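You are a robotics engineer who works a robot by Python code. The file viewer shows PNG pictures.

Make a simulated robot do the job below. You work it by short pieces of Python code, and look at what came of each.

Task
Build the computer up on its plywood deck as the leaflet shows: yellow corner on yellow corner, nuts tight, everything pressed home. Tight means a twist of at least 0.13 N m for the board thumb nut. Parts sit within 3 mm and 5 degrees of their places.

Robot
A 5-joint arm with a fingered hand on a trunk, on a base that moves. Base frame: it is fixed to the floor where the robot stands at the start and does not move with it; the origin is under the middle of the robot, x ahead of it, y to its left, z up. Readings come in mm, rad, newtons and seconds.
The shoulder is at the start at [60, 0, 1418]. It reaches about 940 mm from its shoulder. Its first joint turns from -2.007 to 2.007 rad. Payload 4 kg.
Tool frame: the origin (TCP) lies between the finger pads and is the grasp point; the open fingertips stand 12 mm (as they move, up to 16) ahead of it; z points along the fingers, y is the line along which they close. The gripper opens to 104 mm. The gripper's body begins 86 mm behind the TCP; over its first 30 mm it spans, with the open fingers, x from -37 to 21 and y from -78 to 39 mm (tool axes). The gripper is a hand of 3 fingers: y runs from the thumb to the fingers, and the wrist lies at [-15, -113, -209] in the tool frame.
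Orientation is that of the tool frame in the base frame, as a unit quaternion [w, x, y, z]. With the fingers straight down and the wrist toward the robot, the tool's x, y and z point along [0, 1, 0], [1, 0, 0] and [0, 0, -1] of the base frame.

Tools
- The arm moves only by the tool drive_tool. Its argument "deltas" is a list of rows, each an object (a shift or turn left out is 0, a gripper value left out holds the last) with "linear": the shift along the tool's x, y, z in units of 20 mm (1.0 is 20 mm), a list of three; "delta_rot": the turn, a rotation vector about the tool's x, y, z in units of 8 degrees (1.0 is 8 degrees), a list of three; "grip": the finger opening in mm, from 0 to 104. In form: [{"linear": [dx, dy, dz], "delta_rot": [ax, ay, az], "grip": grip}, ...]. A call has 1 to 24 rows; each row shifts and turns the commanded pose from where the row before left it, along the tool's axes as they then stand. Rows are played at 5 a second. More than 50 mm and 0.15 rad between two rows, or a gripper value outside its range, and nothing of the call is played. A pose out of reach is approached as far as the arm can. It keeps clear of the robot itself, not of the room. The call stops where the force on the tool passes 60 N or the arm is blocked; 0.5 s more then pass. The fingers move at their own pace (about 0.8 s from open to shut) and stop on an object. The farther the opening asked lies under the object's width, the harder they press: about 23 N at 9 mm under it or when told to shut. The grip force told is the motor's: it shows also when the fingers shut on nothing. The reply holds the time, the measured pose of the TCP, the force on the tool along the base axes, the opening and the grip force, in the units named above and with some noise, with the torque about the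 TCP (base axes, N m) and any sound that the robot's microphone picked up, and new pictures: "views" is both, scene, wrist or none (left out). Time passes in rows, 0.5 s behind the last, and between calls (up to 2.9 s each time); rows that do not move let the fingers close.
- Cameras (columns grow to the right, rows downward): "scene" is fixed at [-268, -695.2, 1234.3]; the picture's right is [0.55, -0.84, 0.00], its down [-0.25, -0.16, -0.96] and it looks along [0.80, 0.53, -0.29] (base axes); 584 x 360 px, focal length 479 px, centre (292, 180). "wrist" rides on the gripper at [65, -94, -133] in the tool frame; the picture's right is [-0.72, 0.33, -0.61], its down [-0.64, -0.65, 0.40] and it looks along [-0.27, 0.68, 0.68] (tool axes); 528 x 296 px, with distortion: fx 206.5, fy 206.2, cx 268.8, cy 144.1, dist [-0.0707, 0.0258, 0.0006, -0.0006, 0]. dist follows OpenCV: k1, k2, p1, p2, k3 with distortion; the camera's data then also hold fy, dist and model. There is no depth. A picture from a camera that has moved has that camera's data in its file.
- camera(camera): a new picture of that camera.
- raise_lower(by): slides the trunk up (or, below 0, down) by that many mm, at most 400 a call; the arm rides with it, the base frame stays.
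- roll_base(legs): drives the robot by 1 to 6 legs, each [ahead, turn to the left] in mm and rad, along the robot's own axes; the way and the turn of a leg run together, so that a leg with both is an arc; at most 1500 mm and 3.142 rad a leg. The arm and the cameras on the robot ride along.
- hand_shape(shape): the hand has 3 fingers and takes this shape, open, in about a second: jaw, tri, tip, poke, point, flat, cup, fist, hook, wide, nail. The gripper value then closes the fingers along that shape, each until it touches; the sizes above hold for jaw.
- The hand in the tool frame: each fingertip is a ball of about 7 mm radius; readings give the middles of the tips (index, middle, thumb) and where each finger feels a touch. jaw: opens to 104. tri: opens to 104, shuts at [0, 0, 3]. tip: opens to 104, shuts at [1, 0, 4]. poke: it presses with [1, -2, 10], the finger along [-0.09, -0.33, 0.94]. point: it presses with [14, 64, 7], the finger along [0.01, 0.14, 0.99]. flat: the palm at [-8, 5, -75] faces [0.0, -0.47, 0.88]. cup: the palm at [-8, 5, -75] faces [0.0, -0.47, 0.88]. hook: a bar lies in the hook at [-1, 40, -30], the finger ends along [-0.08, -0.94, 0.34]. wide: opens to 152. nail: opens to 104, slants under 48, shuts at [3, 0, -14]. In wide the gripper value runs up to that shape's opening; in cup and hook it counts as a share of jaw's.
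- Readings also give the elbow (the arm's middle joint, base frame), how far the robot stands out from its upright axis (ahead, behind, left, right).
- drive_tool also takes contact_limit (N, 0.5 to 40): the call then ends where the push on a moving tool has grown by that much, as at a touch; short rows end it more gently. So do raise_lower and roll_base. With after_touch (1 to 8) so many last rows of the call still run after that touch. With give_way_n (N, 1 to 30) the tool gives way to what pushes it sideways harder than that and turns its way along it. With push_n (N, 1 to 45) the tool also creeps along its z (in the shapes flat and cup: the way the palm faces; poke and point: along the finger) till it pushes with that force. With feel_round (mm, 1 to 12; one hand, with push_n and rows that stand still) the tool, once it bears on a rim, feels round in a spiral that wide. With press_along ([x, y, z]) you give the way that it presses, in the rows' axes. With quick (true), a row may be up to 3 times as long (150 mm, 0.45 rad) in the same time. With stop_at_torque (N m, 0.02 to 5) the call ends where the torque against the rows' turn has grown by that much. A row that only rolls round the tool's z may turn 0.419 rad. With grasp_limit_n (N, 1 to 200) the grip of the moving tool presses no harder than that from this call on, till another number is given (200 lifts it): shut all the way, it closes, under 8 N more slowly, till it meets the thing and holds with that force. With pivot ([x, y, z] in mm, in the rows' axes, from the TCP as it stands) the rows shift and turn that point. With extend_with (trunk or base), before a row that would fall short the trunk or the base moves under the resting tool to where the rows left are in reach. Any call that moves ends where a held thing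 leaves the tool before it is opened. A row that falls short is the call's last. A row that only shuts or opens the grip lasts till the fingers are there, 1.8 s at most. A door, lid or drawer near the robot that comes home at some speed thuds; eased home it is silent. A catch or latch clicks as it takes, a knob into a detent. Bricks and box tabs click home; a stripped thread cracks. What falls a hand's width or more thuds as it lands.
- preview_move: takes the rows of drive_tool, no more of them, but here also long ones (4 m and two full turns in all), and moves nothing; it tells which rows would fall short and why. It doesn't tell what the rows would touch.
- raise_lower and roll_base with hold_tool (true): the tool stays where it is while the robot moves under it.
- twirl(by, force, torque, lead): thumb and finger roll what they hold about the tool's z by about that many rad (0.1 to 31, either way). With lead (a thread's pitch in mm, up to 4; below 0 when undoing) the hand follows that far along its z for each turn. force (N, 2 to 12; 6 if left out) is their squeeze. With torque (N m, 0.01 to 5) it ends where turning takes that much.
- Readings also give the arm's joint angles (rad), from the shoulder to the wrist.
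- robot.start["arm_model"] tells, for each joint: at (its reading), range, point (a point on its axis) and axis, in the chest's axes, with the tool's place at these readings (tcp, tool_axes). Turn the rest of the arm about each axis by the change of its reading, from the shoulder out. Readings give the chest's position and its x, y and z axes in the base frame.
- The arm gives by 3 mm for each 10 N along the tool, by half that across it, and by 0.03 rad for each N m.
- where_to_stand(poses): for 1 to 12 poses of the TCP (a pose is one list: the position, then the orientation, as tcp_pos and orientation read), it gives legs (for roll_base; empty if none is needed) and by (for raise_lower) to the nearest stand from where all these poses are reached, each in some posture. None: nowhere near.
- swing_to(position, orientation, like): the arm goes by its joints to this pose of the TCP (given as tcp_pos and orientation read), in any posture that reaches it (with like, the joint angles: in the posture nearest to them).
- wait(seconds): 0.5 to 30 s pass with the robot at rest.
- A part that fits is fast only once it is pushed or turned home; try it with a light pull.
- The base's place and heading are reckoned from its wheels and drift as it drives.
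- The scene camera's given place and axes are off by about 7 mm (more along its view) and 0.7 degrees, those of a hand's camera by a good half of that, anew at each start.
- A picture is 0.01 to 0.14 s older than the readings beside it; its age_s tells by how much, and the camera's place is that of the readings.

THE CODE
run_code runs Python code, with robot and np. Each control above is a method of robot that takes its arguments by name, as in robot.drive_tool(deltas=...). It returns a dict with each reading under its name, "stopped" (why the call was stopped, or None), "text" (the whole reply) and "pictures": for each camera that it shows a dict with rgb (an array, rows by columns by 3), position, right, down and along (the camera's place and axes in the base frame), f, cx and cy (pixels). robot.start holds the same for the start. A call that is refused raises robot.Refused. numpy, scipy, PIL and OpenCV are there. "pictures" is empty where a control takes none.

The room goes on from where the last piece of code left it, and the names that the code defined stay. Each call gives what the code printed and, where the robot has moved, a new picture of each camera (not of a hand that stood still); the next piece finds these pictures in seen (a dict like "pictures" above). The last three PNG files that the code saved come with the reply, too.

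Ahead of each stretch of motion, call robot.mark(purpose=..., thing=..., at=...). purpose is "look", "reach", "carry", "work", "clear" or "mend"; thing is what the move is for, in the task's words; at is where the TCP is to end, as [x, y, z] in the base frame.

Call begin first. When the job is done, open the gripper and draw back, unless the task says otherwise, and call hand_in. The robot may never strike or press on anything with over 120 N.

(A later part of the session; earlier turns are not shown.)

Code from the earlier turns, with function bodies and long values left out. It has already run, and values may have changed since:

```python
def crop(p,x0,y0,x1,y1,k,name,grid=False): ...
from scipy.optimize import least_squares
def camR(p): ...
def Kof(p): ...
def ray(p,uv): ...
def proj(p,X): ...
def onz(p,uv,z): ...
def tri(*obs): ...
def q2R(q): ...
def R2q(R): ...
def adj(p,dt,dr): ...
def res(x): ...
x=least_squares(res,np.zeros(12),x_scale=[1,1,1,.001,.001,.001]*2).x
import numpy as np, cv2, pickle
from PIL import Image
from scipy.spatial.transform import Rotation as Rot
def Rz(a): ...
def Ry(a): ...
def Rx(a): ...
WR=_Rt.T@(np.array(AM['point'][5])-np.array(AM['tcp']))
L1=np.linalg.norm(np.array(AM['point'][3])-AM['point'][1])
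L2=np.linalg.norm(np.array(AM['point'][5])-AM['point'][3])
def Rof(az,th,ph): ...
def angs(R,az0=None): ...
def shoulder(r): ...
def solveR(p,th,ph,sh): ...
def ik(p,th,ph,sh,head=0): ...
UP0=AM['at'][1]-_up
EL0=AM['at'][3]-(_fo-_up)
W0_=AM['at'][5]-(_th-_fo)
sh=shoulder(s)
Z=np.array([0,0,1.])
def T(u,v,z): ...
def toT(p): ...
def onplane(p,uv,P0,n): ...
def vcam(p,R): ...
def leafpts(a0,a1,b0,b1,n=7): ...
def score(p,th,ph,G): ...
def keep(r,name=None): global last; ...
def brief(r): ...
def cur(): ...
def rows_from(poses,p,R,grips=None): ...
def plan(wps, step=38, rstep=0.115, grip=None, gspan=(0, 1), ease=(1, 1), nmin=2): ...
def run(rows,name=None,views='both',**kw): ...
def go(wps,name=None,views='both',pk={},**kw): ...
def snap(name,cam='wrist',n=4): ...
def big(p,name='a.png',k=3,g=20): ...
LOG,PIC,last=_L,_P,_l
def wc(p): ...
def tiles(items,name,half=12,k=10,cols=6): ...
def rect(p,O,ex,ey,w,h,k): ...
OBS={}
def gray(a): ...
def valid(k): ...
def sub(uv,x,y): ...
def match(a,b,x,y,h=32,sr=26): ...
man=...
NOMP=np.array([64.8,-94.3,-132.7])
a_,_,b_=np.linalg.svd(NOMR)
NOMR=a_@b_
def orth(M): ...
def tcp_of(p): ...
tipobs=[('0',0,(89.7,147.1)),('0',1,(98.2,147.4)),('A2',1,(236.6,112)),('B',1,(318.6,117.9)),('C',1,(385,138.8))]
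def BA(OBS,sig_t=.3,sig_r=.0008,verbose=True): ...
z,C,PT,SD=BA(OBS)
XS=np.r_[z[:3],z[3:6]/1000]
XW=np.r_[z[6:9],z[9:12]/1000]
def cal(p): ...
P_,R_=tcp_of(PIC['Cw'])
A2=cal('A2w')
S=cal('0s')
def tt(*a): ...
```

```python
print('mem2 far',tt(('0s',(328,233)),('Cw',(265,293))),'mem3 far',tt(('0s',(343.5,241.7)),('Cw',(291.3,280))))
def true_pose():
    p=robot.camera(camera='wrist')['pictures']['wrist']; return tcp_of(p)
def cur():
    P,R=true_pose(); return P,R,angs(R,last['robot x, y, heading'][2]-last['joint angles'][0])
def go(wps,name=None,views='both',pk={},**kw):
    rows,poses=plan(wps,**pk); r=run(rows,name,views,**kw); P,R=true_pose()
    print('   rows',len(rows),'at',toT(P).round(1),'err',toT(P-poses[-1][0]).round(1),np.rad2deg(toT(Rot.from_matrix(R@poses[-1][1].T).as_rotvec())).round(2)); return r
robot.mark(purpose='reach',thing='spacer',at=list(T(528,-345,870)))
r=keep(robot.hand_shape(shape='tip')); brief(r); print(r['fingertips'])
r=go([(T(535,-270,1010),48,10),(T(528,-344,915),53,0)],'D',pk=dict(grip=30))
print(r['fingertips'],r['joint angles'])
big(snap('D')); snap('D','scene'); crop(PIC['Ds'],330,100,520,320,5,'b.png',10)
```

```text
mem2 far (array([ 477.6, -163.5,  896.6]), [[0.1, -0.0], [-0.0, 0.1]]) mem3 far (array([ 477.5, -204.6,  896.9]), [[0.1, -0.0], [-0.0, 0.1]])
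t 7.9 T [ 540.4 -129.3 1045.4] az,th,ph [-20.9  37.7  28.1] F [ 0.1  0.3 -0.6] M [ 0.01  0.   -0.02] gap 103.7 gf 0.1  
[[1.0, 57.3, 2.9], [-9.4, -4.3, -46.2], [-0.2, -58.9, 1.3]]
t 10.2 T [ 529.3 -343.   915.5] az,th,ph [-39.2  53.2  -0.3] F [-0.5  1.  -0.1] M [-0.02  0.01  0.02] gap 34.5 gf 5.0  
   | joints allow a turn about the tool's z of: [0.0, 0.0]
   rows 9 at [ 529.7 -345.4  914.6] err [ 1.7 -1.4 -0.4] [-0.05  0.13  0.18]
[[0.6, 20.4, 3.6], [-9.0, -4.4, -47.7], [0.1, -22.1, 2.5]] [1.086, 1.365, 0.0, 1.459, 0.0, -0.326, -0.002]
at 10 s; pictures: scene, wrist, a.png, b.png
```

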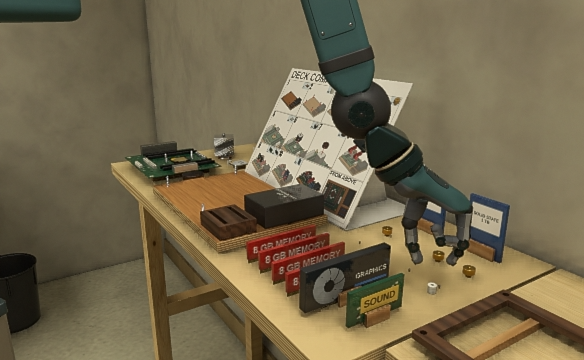

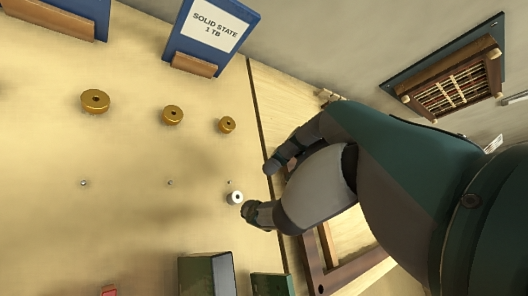

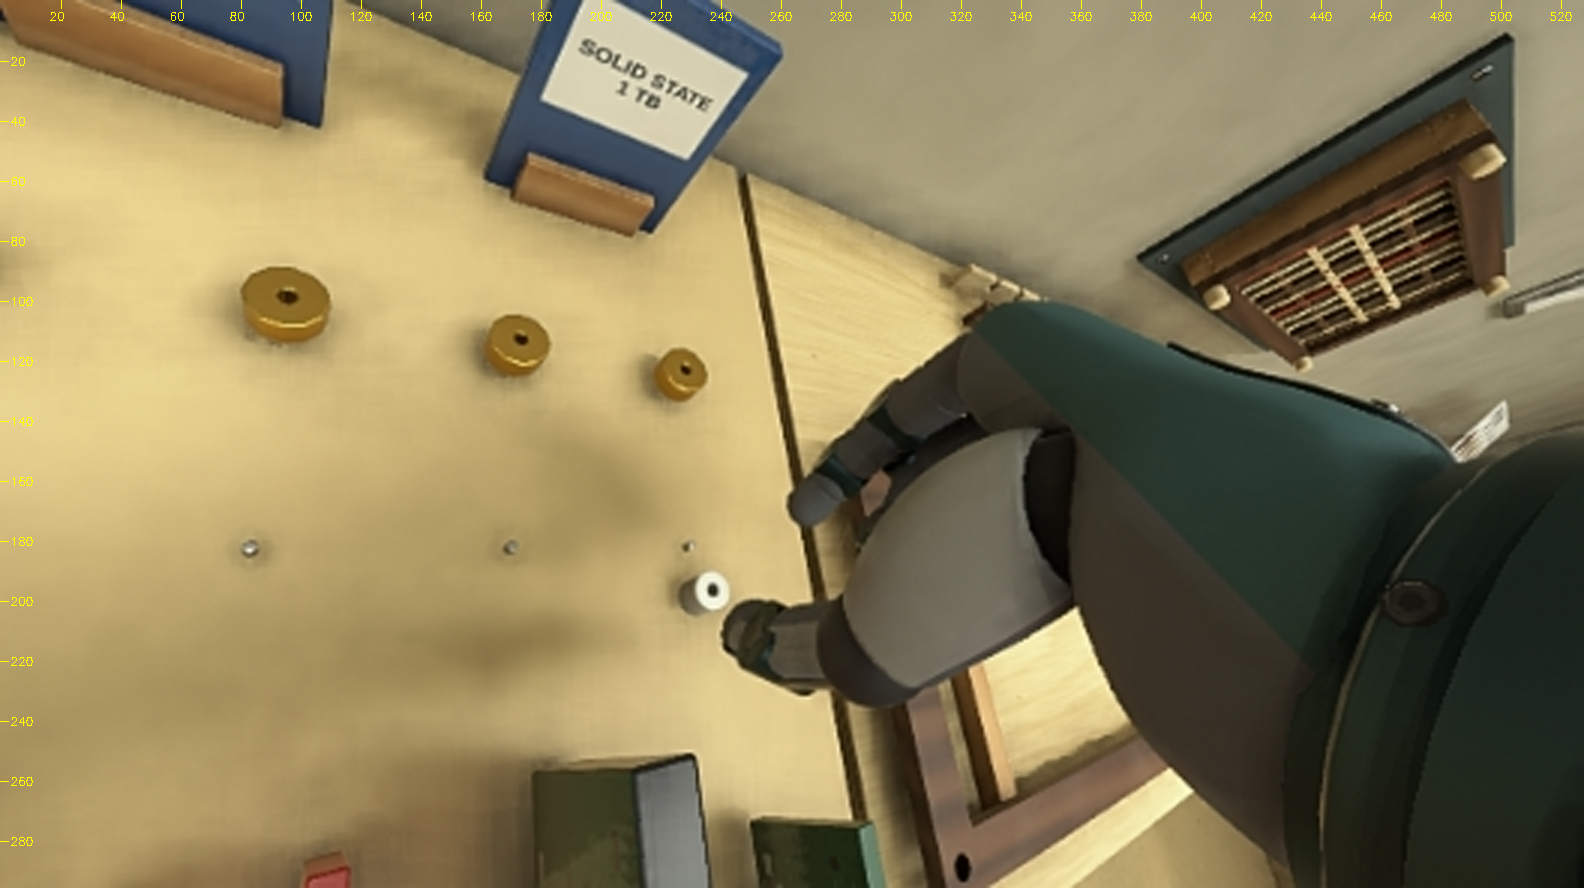

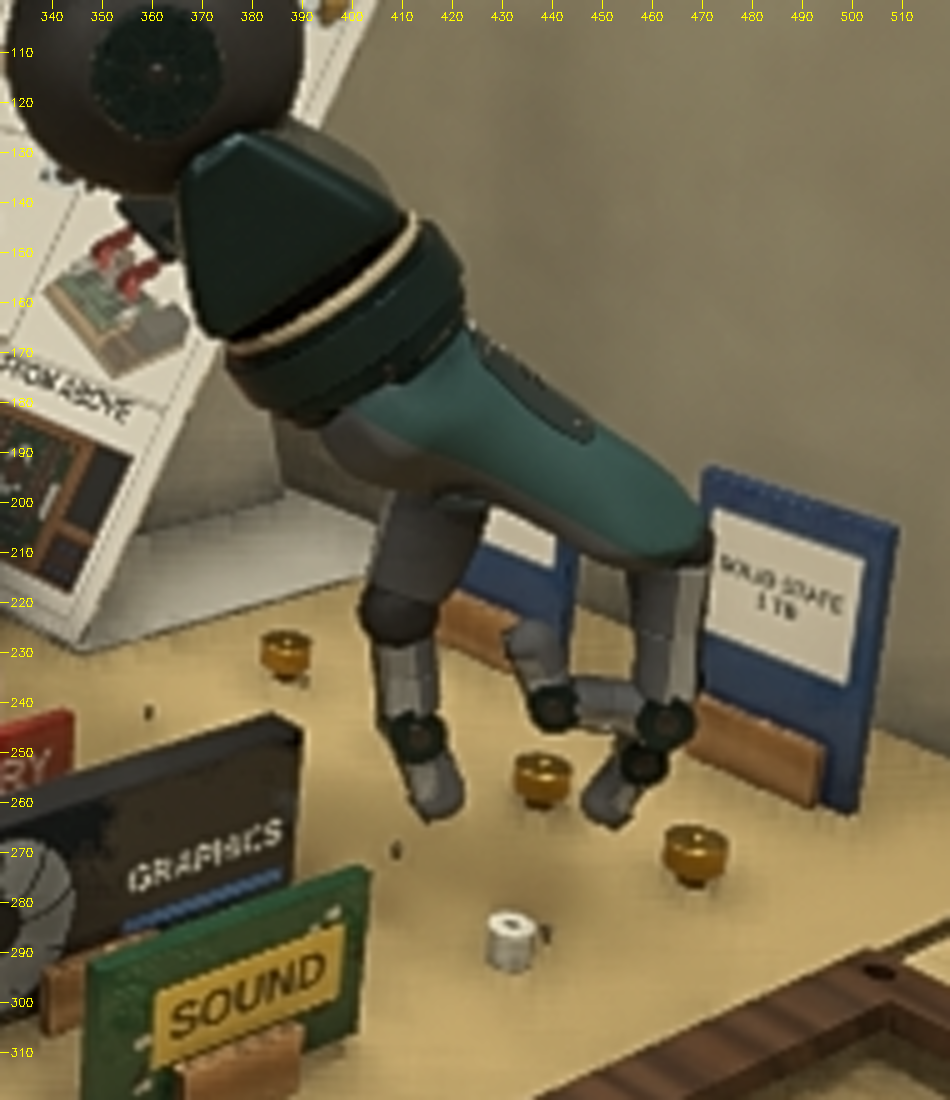

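```python
def refine(key,uv,mode='dark',r=2.5,it=4):
    g=gray(PIC[key]['rgb']); uv=np.array(uv,float); k=8
    for _ in range(it):
        n=int(r*k); M=np.array([[k,0,n-uv[0]*k],[0,k,n-uv[1]*k]],float); c=cv2.warpAffine(g,M,(2*n+1,2*n+1),flags=cv2.INTER_CUBIC)
        yy,xx=np.mgrid[-n:n+1,-n:n+1]; m=xx*xx+yy*yy<=n*n
        if mode=='dark': c=-c
        th=(c[m].max()+np.percentile(c[m],30))/2; w=np.clip(c-th,0,None)*m
        uv=uv+np.array([(w*xx).sum(),(w*yy).sum()])/w.sum()/k
    return uv
new={'n2':{'Dw':(95.5,98)},'n3':{'Dw':(173,112.6),'0s':(438,252.3)},'n4':{'Dw':(227.8,122.7),'0s':(468.5,267.3)},'sp2':{'Dw':refine('Dw',(236.8,196))},'fh':{'Dw':refine('Dw',(320.2,288),r=6)},
'gfxa':{'0s':(390.3,245.3),'Cw':(347,244.3),'Dw':(231.3,250.7)},'snda':{'0s':(402.7,273),'Cw':(374,253.5),'Dw':(290,273)},
's2b':{'Dw':(249,24.3),'0s':(502.7,211.5)},'s2c':{'Dw':(179.7,32.8),'0s':(469.5,224.3)},'s2d':{'Dw':(229.2,53),'0s':(498.7,236.7)},
'pg1':{'Dw':(82.8,182.2),'Bw':(380,255),'0s':(359.3,241.5)}}
tiles([(k,uv,n) for n,o in new.items() for k,uv in o.items()],'a.png',half=9,k=11,cols=8)
for n,o in new.items(): OBS.setdefault(n,{}).update({k:np.array(v,float) for k,v in o.items()})
OBS.pop('pg1')
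z,C,PT,SD=BA(OBS)
def report():
    for n in PT:
        if n[0]!='L': print(n,toT(PT[n]).round(1),SD[n].round(1),[np.round(proj(C[k],PT[n])-uv,1).tolist() for k,uv in OBS[n].items()])
report()
XS=np.r_[z[:3],z[3:6]/1000];XW=np.r_[z[6:9],z[9:12]/1000]
P_,R_=tcp_of(PIC['Dw']); uvt=proj(cal('Dw'),PIC['Dw']['tips']@R_.T+P_);uvs=proj(cal('Ds'),PIC['Dw']['tips']@R_.T+P_)
tiles([('Dw',uvt[0]),('Dw',uvt[2]),('Ds',uvs[0]),('Ds',uvs[2])],'b.png',half=16,k=12,cols=4)
```

```text
scene [ 6.462 10.764 -0.094 10.395 13.322  2.59 ] +- [1.61  2.34  1.695 2.627 1.747 1.955]
wrist [ 1.534 -1.907 -5.287 -0.933  4.751 12.958] +- [0.912 0.874 0.738 1.833 1.385 1.775]
0w [-0.08 -0.23  0.07 -0.45  0.21  0.26] rms 0.27 5
A2w [-0.1  -0.33  0.25 -0.55  0.36 -0.32] rms 0.05 35
Aw [ 0.1   0.34 -0.06  0.89 -0.12  0.25] rms 0.14 5
Bw [ 0.49  0.61 -0.72  0.76 -0.46  0.28] rms 0.06 55
Cw [-0.13 -0.21  0.34 -0.23  0.04 -0.18] rms 0.13 20
Dw [-0.05  0.07 -0.19 -0.09  0.   -0.21] rms 0.12 10
scene rms 0.13650283068252303
hFR [343.2 364.3 882.8] [1.2 1.3 1. ] [[0.0, -0.0], [-0.0, 0.0], [-0.1, 0.0], [0.0, -0.2]]
hFL [344.  571.1 883.1] [2.7 2.7 1.4] [[0.2, 0.1], [-0.2, -0.0], [-0.0, -0.1]]
hBR [513.5 363.8 882. ] [2.1 1.3 1.6] [[-0.0, -0.0], [0.0, 0.0]]
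sFLt [352.8 272.6 903.6] [1.1 1.1 0.9] [[0.1, 0.2], [-0.1, -0.8], [0.3, 0.1]]
sBLt [522.4 271.5 902.6] [1.5 1.1 1.2] [[-0.0, -0.1], [0.2, -0.0], [-0.1, 0.6]]
sp1 [ 510.  -117.8  868. ] [1.1 0.9 1.8] [[-0.1, -0.1], [0.1, 0.1]]
sp2 [ 529.7 -345.6  870.6] [1.1 0.8 1.1] [[0.0, 0.2], [-0.2, 0.1], [0.1, -0.2]]
n1 [ 614.3 -163.9  873.6] [1.2 0.8 1.1] [[-0.1, -0.1], [0.1, -0.0], [-0.1, 0.1]]
n2 [ 613.7 -224.2  873.6] [1.3 0.7 1.2] [[-0.0, -0.0], [0.0, -0.0], [-0.0, 0.0]]
tFL [306.1 622.6 858.7] [3.1 3.4 1.6] [[-0.3, 0.0], [0.0, 0.1], [0.1, -0.2]]
hsp [604.2 512.7 928.4] [2.8 1.9 1.8] [[0.1, -0.1], [-0.1, 0.1]]
ssd1a [ 692.1 -161.2  946.9] [1.5 0.9 1.2] [[-0.0, 0.2], [0.1, -0.2]]
ssd1b [ 691.5 -217.9  946.8] [1.4 0.9 1.1] [[0.0, -0.1], [-0.1, 0.1]]
ssd1c [ 691.7 -161.5  902.3] [1.5 0.9 1.3] [[-0.1, 0.3], [0.2, -0.2]]
ssd1d [ 691.1 -217.9  903.8] [1.5 1.  1.3] [[0.1, -0.3], [-0.1, 0.2]]
fh [ 422.3 -426.4  879.8] [1.  0.8 1.1] [[-0.0, 0.3], [-0.1, -0.0], [0.1, -0.2]]
deckFL [322.9 293.3 880. ] [1.1 1.2 1.1] [[-0.1, -0.1], [0.2, 0.2], [-0.6, 0.1]]
n3 [ 613.  -284.1  873.7] [1.3 0.8 1.2] [[0.0, -0.0], [-0.1, 0.0]]
n4 [ 612.7 -344.   873.4] [1.2 0.9 1.2] [[-0.0, 0.0], [0.1, -0.0]]
gfxa [ 486.1 -301.7  926.2] [1.  0.7 1. ] [[0.1, 0.0], [-0.0, -0.2], [-0.0, 0.1]]
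snda [ 458.2 -356.   915. ] [1.  0.8 1. ] [[0.8, -0.0], [0.1, -0.5], [-0.2, 0.3]]
s2b [ 690.3 -338.5  946.3] [1.4 1.  1.1] [[0.0, -0.0], [-0.0, 0.1]]
s2c [ 689.4 -282.   904. ] [1.6 1.  1.4] [[0.1, -0.2], [-0.2, 0.4]]
s2d [ 689.2 -338.6  903.6] [1.5 1.  1.2] [[-0.1, 0.1], [0.1, -0.2]]
at 10 s; pictures: a.png, b.png
```

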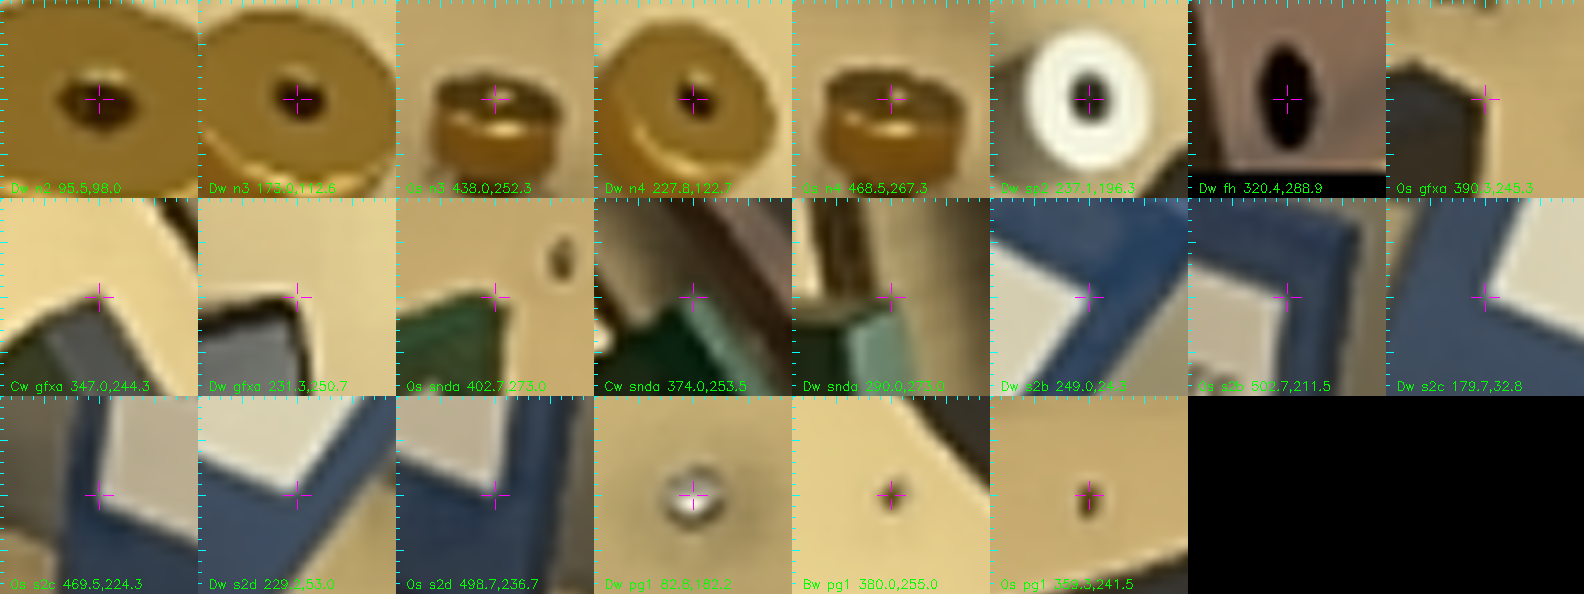

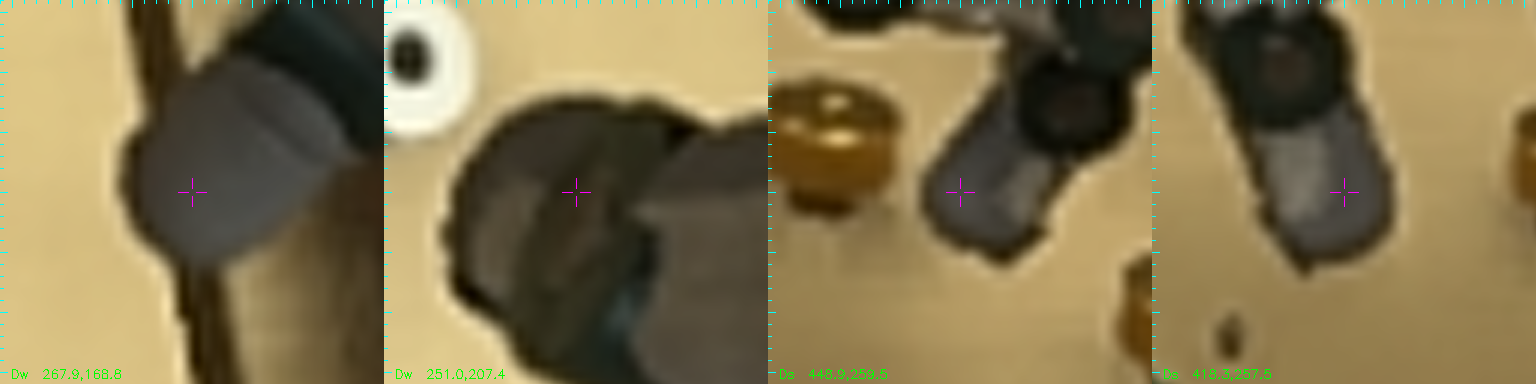

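```python
r=go([(T(529.6,-345.7,885),53,0)],pk=dict(grip=25,step=20),views='none')
r=go([(T(529.6,-345.7,868),53,0)],'E',pk=dict(step=3),contact_limit=3)
print(r['fingertips']); 
snap('E');snap('E','scene'); crop(PIC['Ew'],220,140,320,230,8,'a.png',10);crop(PIC['Es'],400,250,470,310,12,'b.png',10)
```

```text
t 11.3 T [ 527.6 -344.6  886.9] az,th,ph [-39.3  53.1  -0.1] F [-0.4  0.1 -0.1] M [-0.03 -0.01  0.03] gap 24.1 gf 0.0  
   | joints allow a turn about the tool's z of: [0.0, 0.0]
   rows 3 at [ 528.7 -344.7  885.2] err [-0.9  1.   0.2] [-0.03  0.04  0.09]
t 13.4 T [ 527.7 -343.6  872.4] az,th,ph [-39.3  53.1  -0.1] F [-0.7  0.9  0.4] M [-0.   -0.02 -0.02] gap 24.6 gf 0.1 STOP stopped in row 8: the force on the tool changed by as much as was asked; the commanded pose now lies on the row's line, as far along as the tool got
   | touch: [[2.8, 20.8, 11.6], -, -]
   | joints allow a turn about the tool's z of: [0.0, 0.0]
   | stopped in row 8: the force on the tool changed by as much as was asked; the commanded pose now lies on the row's line, as far along as the tool got
   rows 8 at [ 529.1 -345.5  871.1] err [-0.5  0.2  3.1] [-0.1 -0.1  0.1]
[[-0.7, 19.5, 4.2], [-9.1, -4.0, -47.4], [0.0, -20.8, 2.9]]
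at 13 s; pictures: scene, wrist, a.png, b.png
```

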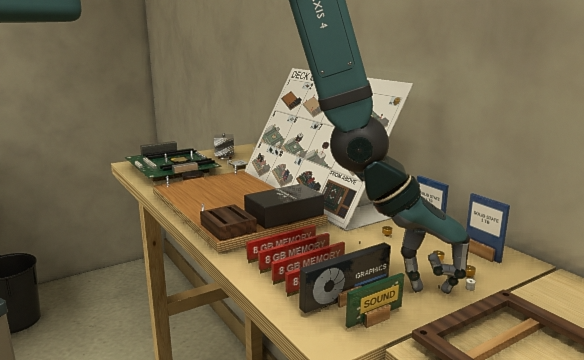

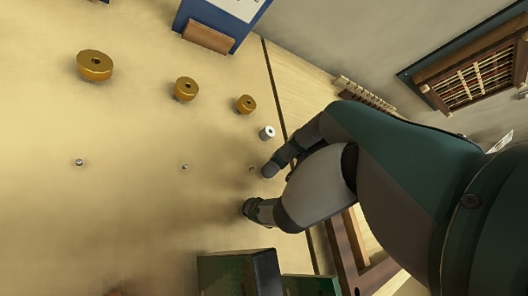

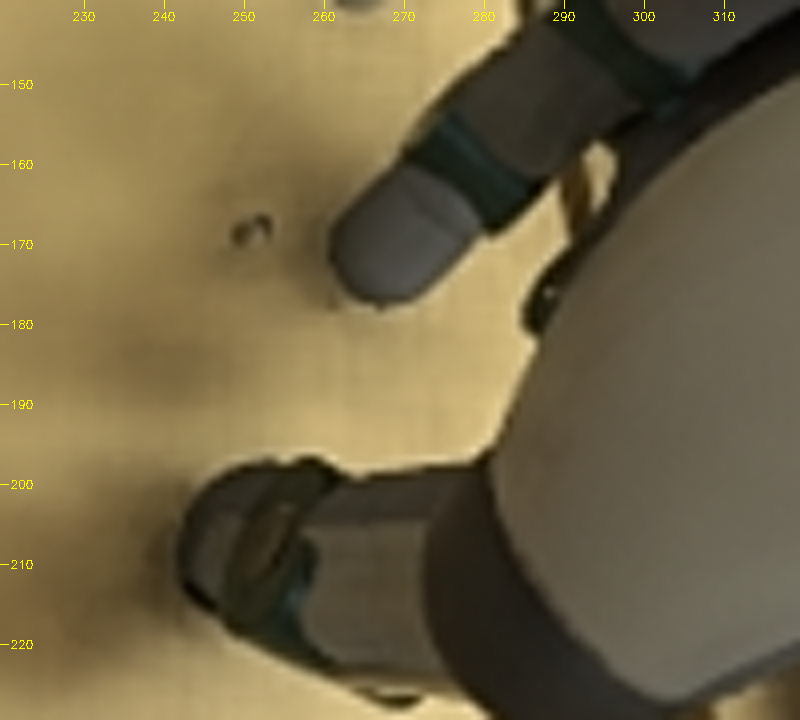

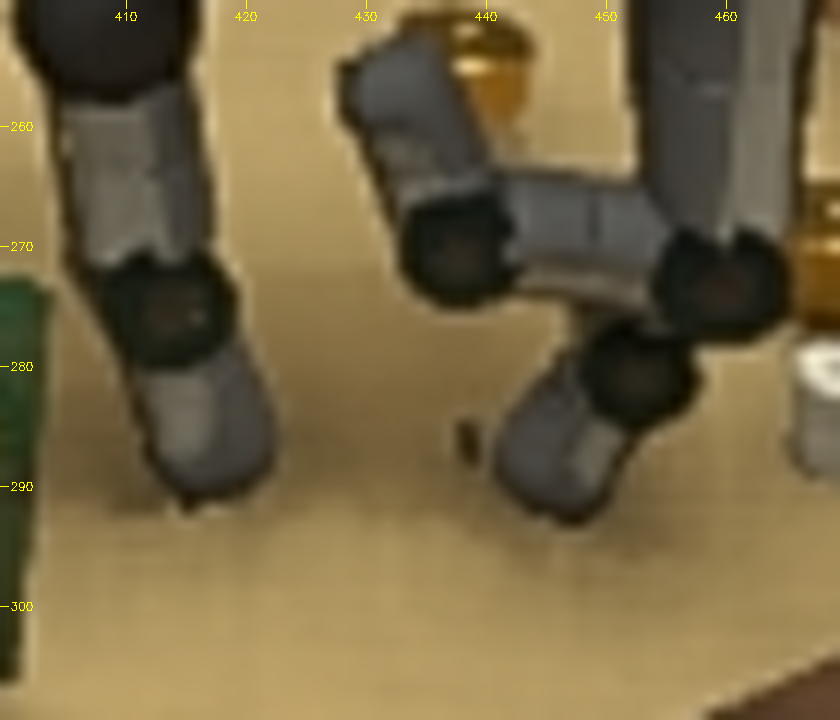

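```python
a=refine('Ew',(268.5,131.5),r=2);b=(468.5,280)
tiles([('Ew',a),('Es',b)],'a.png',half=16,k=14,cols=2)
print(tt(('Ew',a),('Es',b)),toT(onz(cal('Ew'),a,871)))
for n,uv in (('n2',(95,60)),('n3',(187.5,83.5)),('n4',(247,101))): print(n,proj(cal('Ew'),PT[n]))
big(PIC['Ew'],'b.png')
d=np.abs(PIC['Es']['rgb'].astype(int)-PIC['0s']['rgb']).max(2); Image.fromarray(np.clip(d*4,0,255).astype(np.uint8)).resize((1168,720)).save('c.png')
```

```text
(array([ 584.3, -366.7,  871.3]), [[-0.3, 0.5], [0.3, -0.3]]) [ 585.157 -367.583  871.   ]
n2 [96.572 60.981]
n3 [187.988  85.703]
n4 [248.139 102.116]
at 13 s; pictures: a.png, b.png, c.png
```

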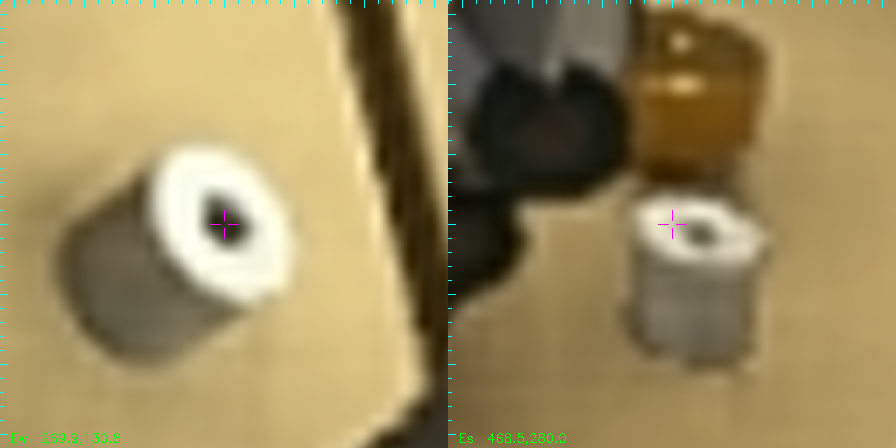

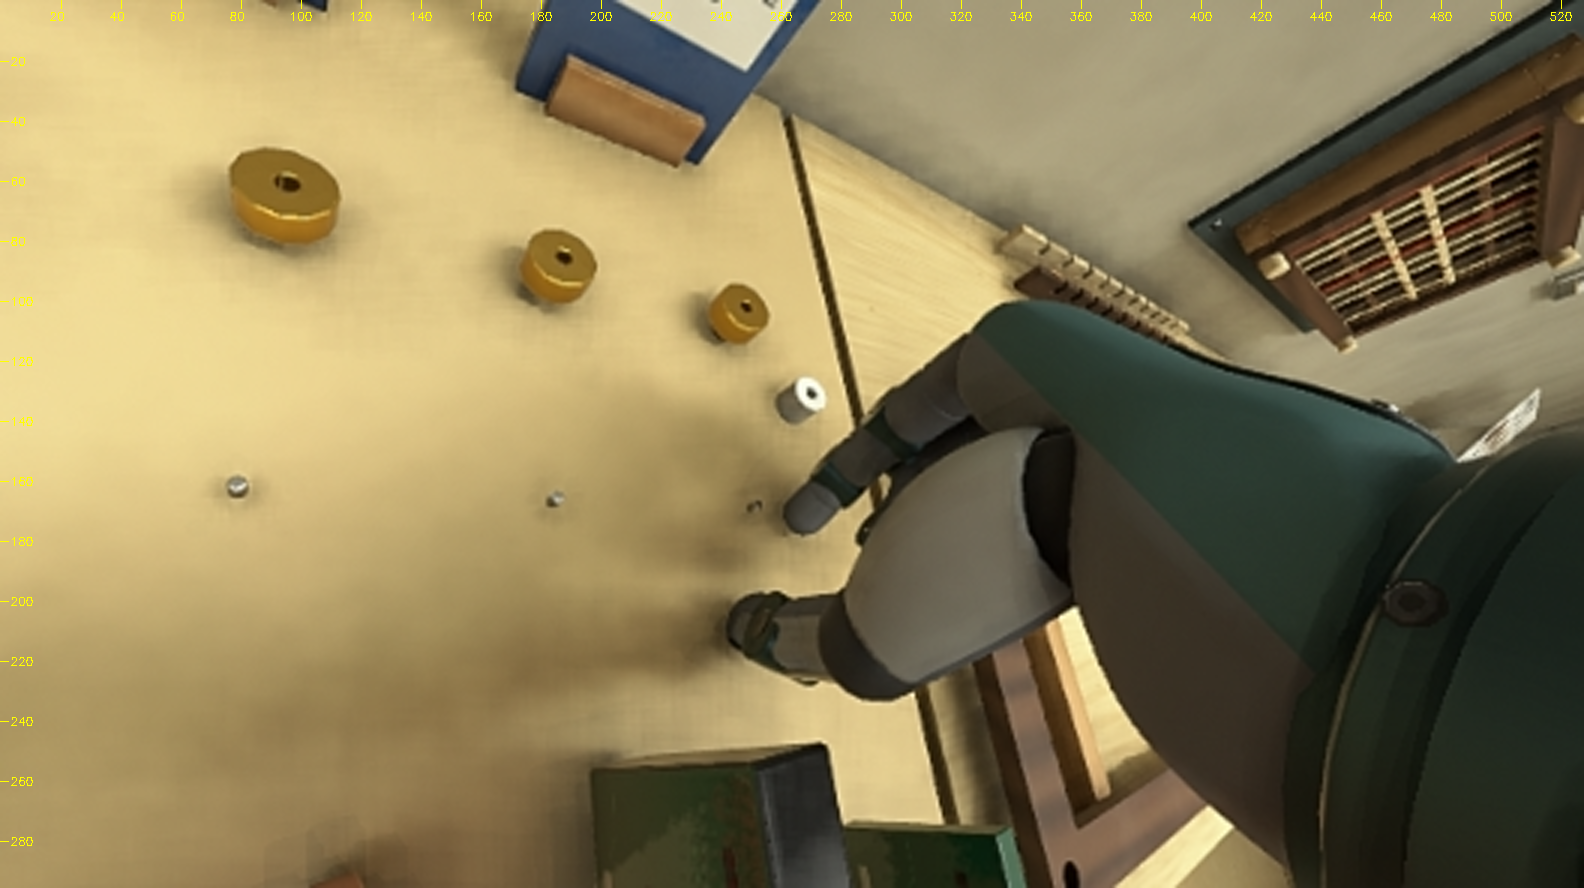

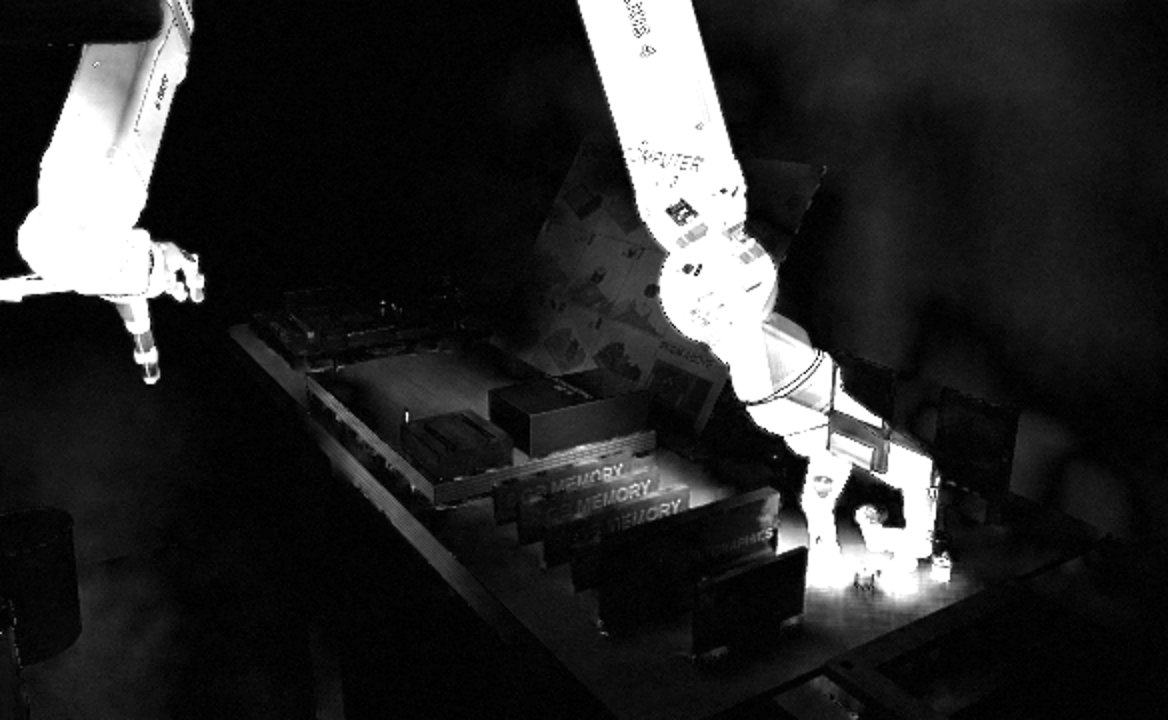

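```python
print(tt(('Ew',(269.4,130.6)),('Es',(470.4,280.6))))
robot.mark(purpose='reach',thing='spacer',at=list(T(585.5,-368,872)))
r=go([(T(535,-348,890),53,0),(T(575,-364,894),53,0),(T(585.5,-368,890),53,0)],'F',pk=dict(step=25,grip=28))
print(r['fingertips']); snap('F');snap('F','scene'); crop(PIC['Fw'],200,130,320,230,8,'a.png',10);crop(PIC['Fs'],430,230,510,300,12,'b.png',10)
```

```text
(array([ 586.2, -368.1,  869.9]), [[0.1, -0.1], [-0.1, 0.1]])
t 14.8 T [ 584.2 -366.9  890.4] az,th,ph [-37.8  53.2   0.2] F [ 0.3 -0.1  0.5] M [ 0.01 -0.03  0.04] gap 27.5 gf 0.0  
   | joints allow a turn about the tool's z of: [0.0, 0.0]
   rows 5 at [ 584.3 -369.8  890.8] err [-1.2 -1.8  0.8] [ 0.18 -0.03 -0.33]
[[0.3, 21.5, 3.9], [-9.1, -4.0, -47.4], [0.0, -20.8, 2.9]]
at 15 s; pictures: scene, wrist, a.png, b.png
```

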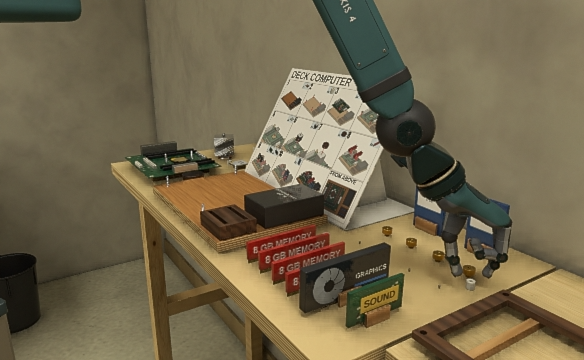

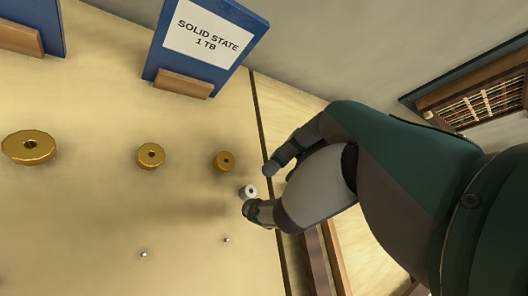

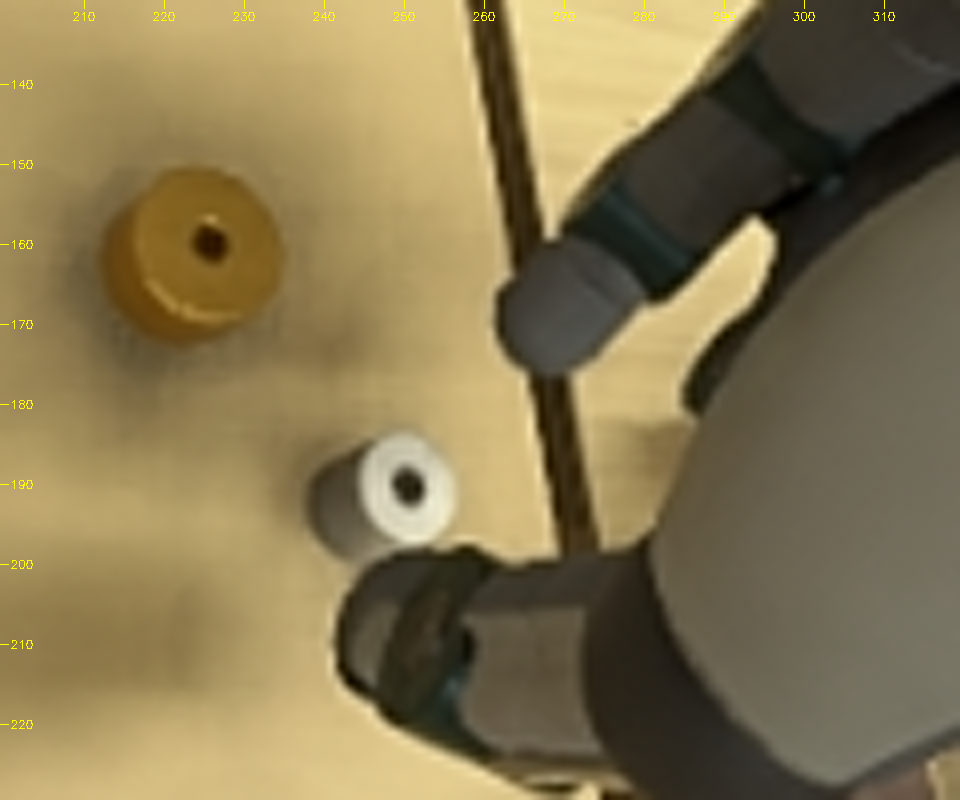

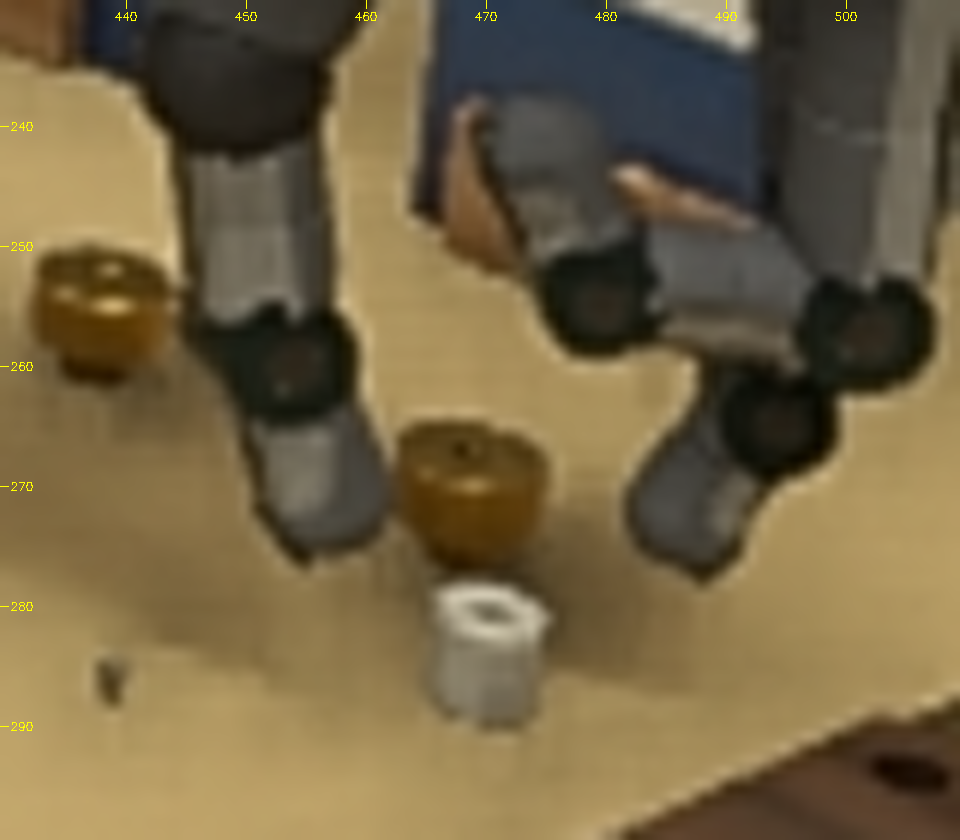

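```python
for n in ('n2','n3','n4','s2b','s2c','s2d'): print(n,proj(cal('Fw'),PT[n]))
new={'n2':{'Fw':(30,144.7),'Ew':(95.5,60.5)},'n3':{'Fw':(152,153),'Ew':(187.5,85.3)},'n4':{'Fw':(225.7,159.8),'Ew':(248,101.8)},'sp2b':{'Fw':refine('Fw',(250.5,190.3)),'Ew':(269.4,130.6),'0s':(470.4,280.6)},
'gfxa':{'Ew':(274.5,247)},'s2c':{'Fw':proj(cal('Fw'),PT['s2c'])},'s2d':{'Fw':proj(cal('Fw'),PT['s2d']),'Ew':(248.3,23)},'s2b':{'Fw':proj(cal('Fw'),PT['s2b'])}}
tiles([(k,uv,n) for n,o in new.items() for k,uv in o.items() if k!='0s'],'a.png',half=9,k=12,cols=7)
```

```text
n2 [ 27.751 142.727]
n3 [148.796 153.118]
n4 [223.362 159.269]
s2b [251.544  34.085]
s2c [159.908  45.316]
s2d [226.05   69.586]
at 15 s; pictures: a.png
```

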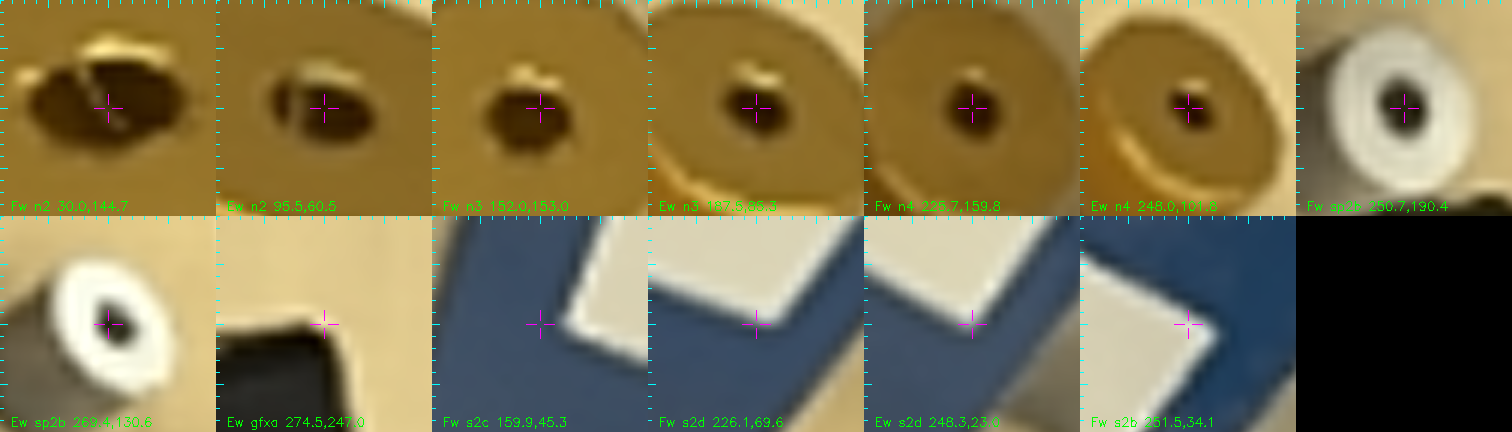

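```python
new['n2']={'Fw':(29.8,143.8),'Ew':(95.4,60.4)};new['n3']['Fw']=(151,153.5);new['s2c']={'Fw':(161.6,45.6)};new['s2d']={'Fw':(227.8,70),'Ew':(248.3,23.5)};new['s2b']={'Fw':(254.1,34.8)};new['gfxa']={'Ew':(274.3,247.2)};new['sp2b']['Ew']=(269.9,130.8)
for n,o in new.items(): OBS.setdefault(n,{}).update({k:np.array(v,float) for k,v in o.items()})
z,C,PT,SD=BA(OBS,.8,.002); report()
XS=np.r_[z[:3],z[3:6]/1000];XW=np.r_[z[6:9],z[9:12]/1000]
def fk(j,sh,head):
    az=head-j[0]; up=j[1]-UP0; fo=up+j[3]-EL0; th=fo+j[5]-W0_; h=np.array([np.cos(az),np.sin(az),0])
    w=sh+L1*(h*np.cos(up)-Z*np.sin(up))+L2*(h*np.cos(fo)-Z*np.sin(fo)); R=Rof(az,th,j[6]); return w-R@WR,R
def tcp_cal(c):
    # TCP pose from a refined (calibrated) camera
    Cn=Rot.from_rotvec(XW[3:]).as_matrix().T@orth(camR(c)); pos=c['position']-Cn.T@XW[:3]; R=Cn.T@NOMR; return pos-R@NOMP,R
for k in ['Aw','A2w','Bw','Cw','Dw','Ew','Fw']:
    p=PIC[k];Pb,Rb=tcp_cal(C[k]);Pc,Rc=tcp_of(p);Pf,Rf=fk(p['joints'],sh,0)
    e=lambda R:np.rad2deg(toT(Rot.from_matrix(R@Rb.T).as_rotvec())).round(2)
    print(k,toT(Pb).round(1),'cam',toT(Pc-Pb).round(1),e(Rc),'tcp',toT(p['tcp']-Pb).round(1),e(p['R']),'fk',toT(Pf-Pb).round(1),e(Rf))
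```

```text
scene [ 4.318  9.242  0.782 12.223 11.644  1.961] +- [2.183 2.74  1.994 3.033 2.229 2.084]
wrist [ 1.43  -1.228 -5.403  0.26   3.112 13.371] +- [1.323 1.236 0.896 2.211 1.831 2.382]
0w [-0.26 -0.56  0.28 -0.24  0.48  1.65] rms 0.24 5
A2w [-0.01 -0.3   0.92 -0.63  0.73 -0.79] rms 0.04 35
Aw [ 0.23  0.34 -0.2   0.71  0.21  0.91] rms 0.12 5
Bw [ 0.91  0.66 -0.63  0.19 -0.51  0.16] rms 0.05 55
Cw [-0.19 -0.51  0.61  0.27 -0.63 -0.42] rms 0.12 20
Dw [-0.15  0.45 -0.82 -0.73 -0.92 -1.47] rms 0.15 10
Ew [ 0.74  0.12 -0.15  0.89  0.33  0.66] rms 0.07 6
Fw [-1.54 -0.21 -0.07 -0.39  0.5  -0.05] rms 0.1 7
scene rms 0.12634180741612744
hFR [343.2 363.1 882.7] [1.6 2.  1.2] [[-0.0, 0.0], [-0.1, -0.0], [-0.0, 0.1], [0.1, -0.2]]
hFL [344.3 569.7 882.7] [3.2 3.6 1.7] [[0.2, 0.0], [-0.2, 0.0], [-0.0, -0.1]]
hBR [512.6 362.  882.5] [2.6 1.9 1.9] [[-0.0, -0.0], [0.0, 0.0]]
sFLt [352.7 271.7 903.6] [1.5 1.6 1.1] [[0.1, 0.2], [-0.0, -0.7], [0.3, 0.1]]
sBLt [521.7 270.3 902.8] [2.  1.5 1.3] [[-0.0, -0.1], [0.2, 0.0], [-0.2, 0.4]]
sp1 [ 509.  -118.   868.5] [1.6 1.1 1.9] [[0.0, 0.0], [-0.0, -0.0]]
sp2 [ 528.3 -345.2  871.1] [1.6 1.  1.4] [[0.0, 0.1], [-0.2, 0.1], [0.1, -0.2]]
n1 [ 613.  -164.2  873.9] [1.8 0.9 1.3] [[-0.0, -0.0], [0.0, -0.1], [-0.1, 0.1]]
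n2 [ 612.3 -224.2  874.1] [1.8 0.9 1.3] [[0.0, -0.0], [-0.0, -0.1], [-0.0, 0.1], [0.0, -0.0], [-0.1, 0.0]]
tFL [306.5 621.  858.2] [3.7 4.5 2. ] [[-0.3, -0.0], [0.1, 0.1], [0.1, -0.1]]
hsp [604.  511.1 927.7] [3.3 2.6 2. ] [[0.1, -0.1], [-0.1, 0.1]]
ssd1a [ 690.7 -161.5  947. ] [2.1 1.  1.3] [[-0.0, 0.2], [0.1, -0.1]]
ssd1b [ 690.  -218.1  946.9] [2.  1.1 1.2] [[0.0, -0.1], [-0.1, 0.1]]
ssd1c [ 690.3 -161.9  902.5] [2.1 1.1 1.4] [[-0.1, 0.3], [0.2, -0.2]]
ssd1d [ 689.6 -218.2  903.9] [2.1 1.1 1.4] [[0.1, -0.3], [-0.2, 0.2]]
fh [ 421.  -425.6  880.4] [1.4 1.1 1.4] [[-0.0, 0.3], [-0.1, -0.0], [0.1, -0.2]]
deckFL [322.9 292.3 880. ] [1.5 1.7 1.2] [[-0.0, -0.1], [0.1, 0.0], [-0.5, 0.1]]
n3 [ 611.7 -284.2  874. ] [1.8 0.9 1.4] [[0.2, -0.2], [0.1, 0.1], [-0.0, 0.2], [-0.1, -0.1]]
n4 [ 611.2 -344.1  874. ] [1.8 1.1 1.4] [[0.2, -0.0], [0.2, -0.1], [-0.2, 0.1], [-0.1, 0.0]]
gfxa [ 484.8 -301.1  926.5] [1.5 0.9 1.2] [[0.0, 0.1], [-0.0, -0.1], [-0.1, 0.1], [0.1, -0.0]]
snda [ 456.9 -355.3  915.5] [1.5 1.  1.3] [[0.7, -0.0], [0.1, -0.4], [-0.2, 0.3]]
s2b [ 688.5 -338.5  946.6] [2.  1.2 1.2] [[0.1, 0.1], [-0.0, 0.1], [-0.1, -0.1]]
s2c [ 687.9 -281.9  904.3] [2.1 1.1 1.5] [[-0.1, -0.2], [-0.3, 0.3], [0.1, 0.0]]
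s2d [ 687.8 -338.4  903.9] [2.  1.2 1.3] [[-0.2, 0.1], [0.1, -0.2], [-0.0, -0.1], [0.1, 0.1]]
sp2b [ 583.9 -368.5  871. ] [1.7 1.1 1.4] [[-0.0, -0.0], [0.0, 0.0], [-0.0, 0.0]]
Aw [ 235.2  265.7 1018.8] cam [0.  0.6 0.1] [ 0.07 -0.   -0.01] tcp [0.5 0.4 0.3] [ 0.06 -0.02  0.  ] fk [-0.4 -0.2  2.7] [-0.    0.04 -0.09]
A2w [ 429.7  189.6 1050. ] cam [-0.9 -0.3  0.4] [-0.07  0.01 -0.01] tcp [-1.2  0.7  1.5] [-0.03 -0.06  0.04] fk [-0.1  0.1  3. ] [-0.04  0.11 -0.11]
Bw [ 536.6   49.9 1044.4] cam [ 1.1  0.8 -0. ] [ 0.02 -0.01  0.02] tcp [-0.5 -0.1  1.1] [ 0.11  0.16 -0.03] fk [-0.8 -0.5  1.5] [ 0.12  0.13 -0.06]
Cw [ 540.5 -129.7 1044.2] cam [-0.7  0.3  0. ] [ 0.   -0.    0.05] tcp [-0.1  0.2  0. ] [-0.03 -0.02  0.05] fk [-1.1  1.   1.1] [0.06 0.12 0.05]
Dw [ 529.1 -344.8  915. ] cam [ 0.6 -0.5 -0.4] [0.03 0.09 0.05] tcp [0.2 1.9 0.5] [0.03 0.22 0.14] fk [-0.4  0.7  2.4] [ 0.1   0.1  -0.02]
Ew [ 528.6 -345.9  871.6] cam [ 0.5  0.4 -0.4] [-0.01 -0.06 -0.  ] tcp [-0.9  2.3  0.8] [ 0.11  0.2  -0.06] fk [0.1 0.9 2.5] [0.01 0.11 0.02]
Fw [ 584.8 -368.5  889.9] cam [-0.5 -1.3  0.8] [-0.02  0.02 -0.02] tcp [-0.6  1.6  0.5] [0.04 0.1  0.08] fk [-0.3  0.3  3.1] [ 0.04  0.09 -0.02]
at 15 s; pictures: none, as the robot has not moved
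```

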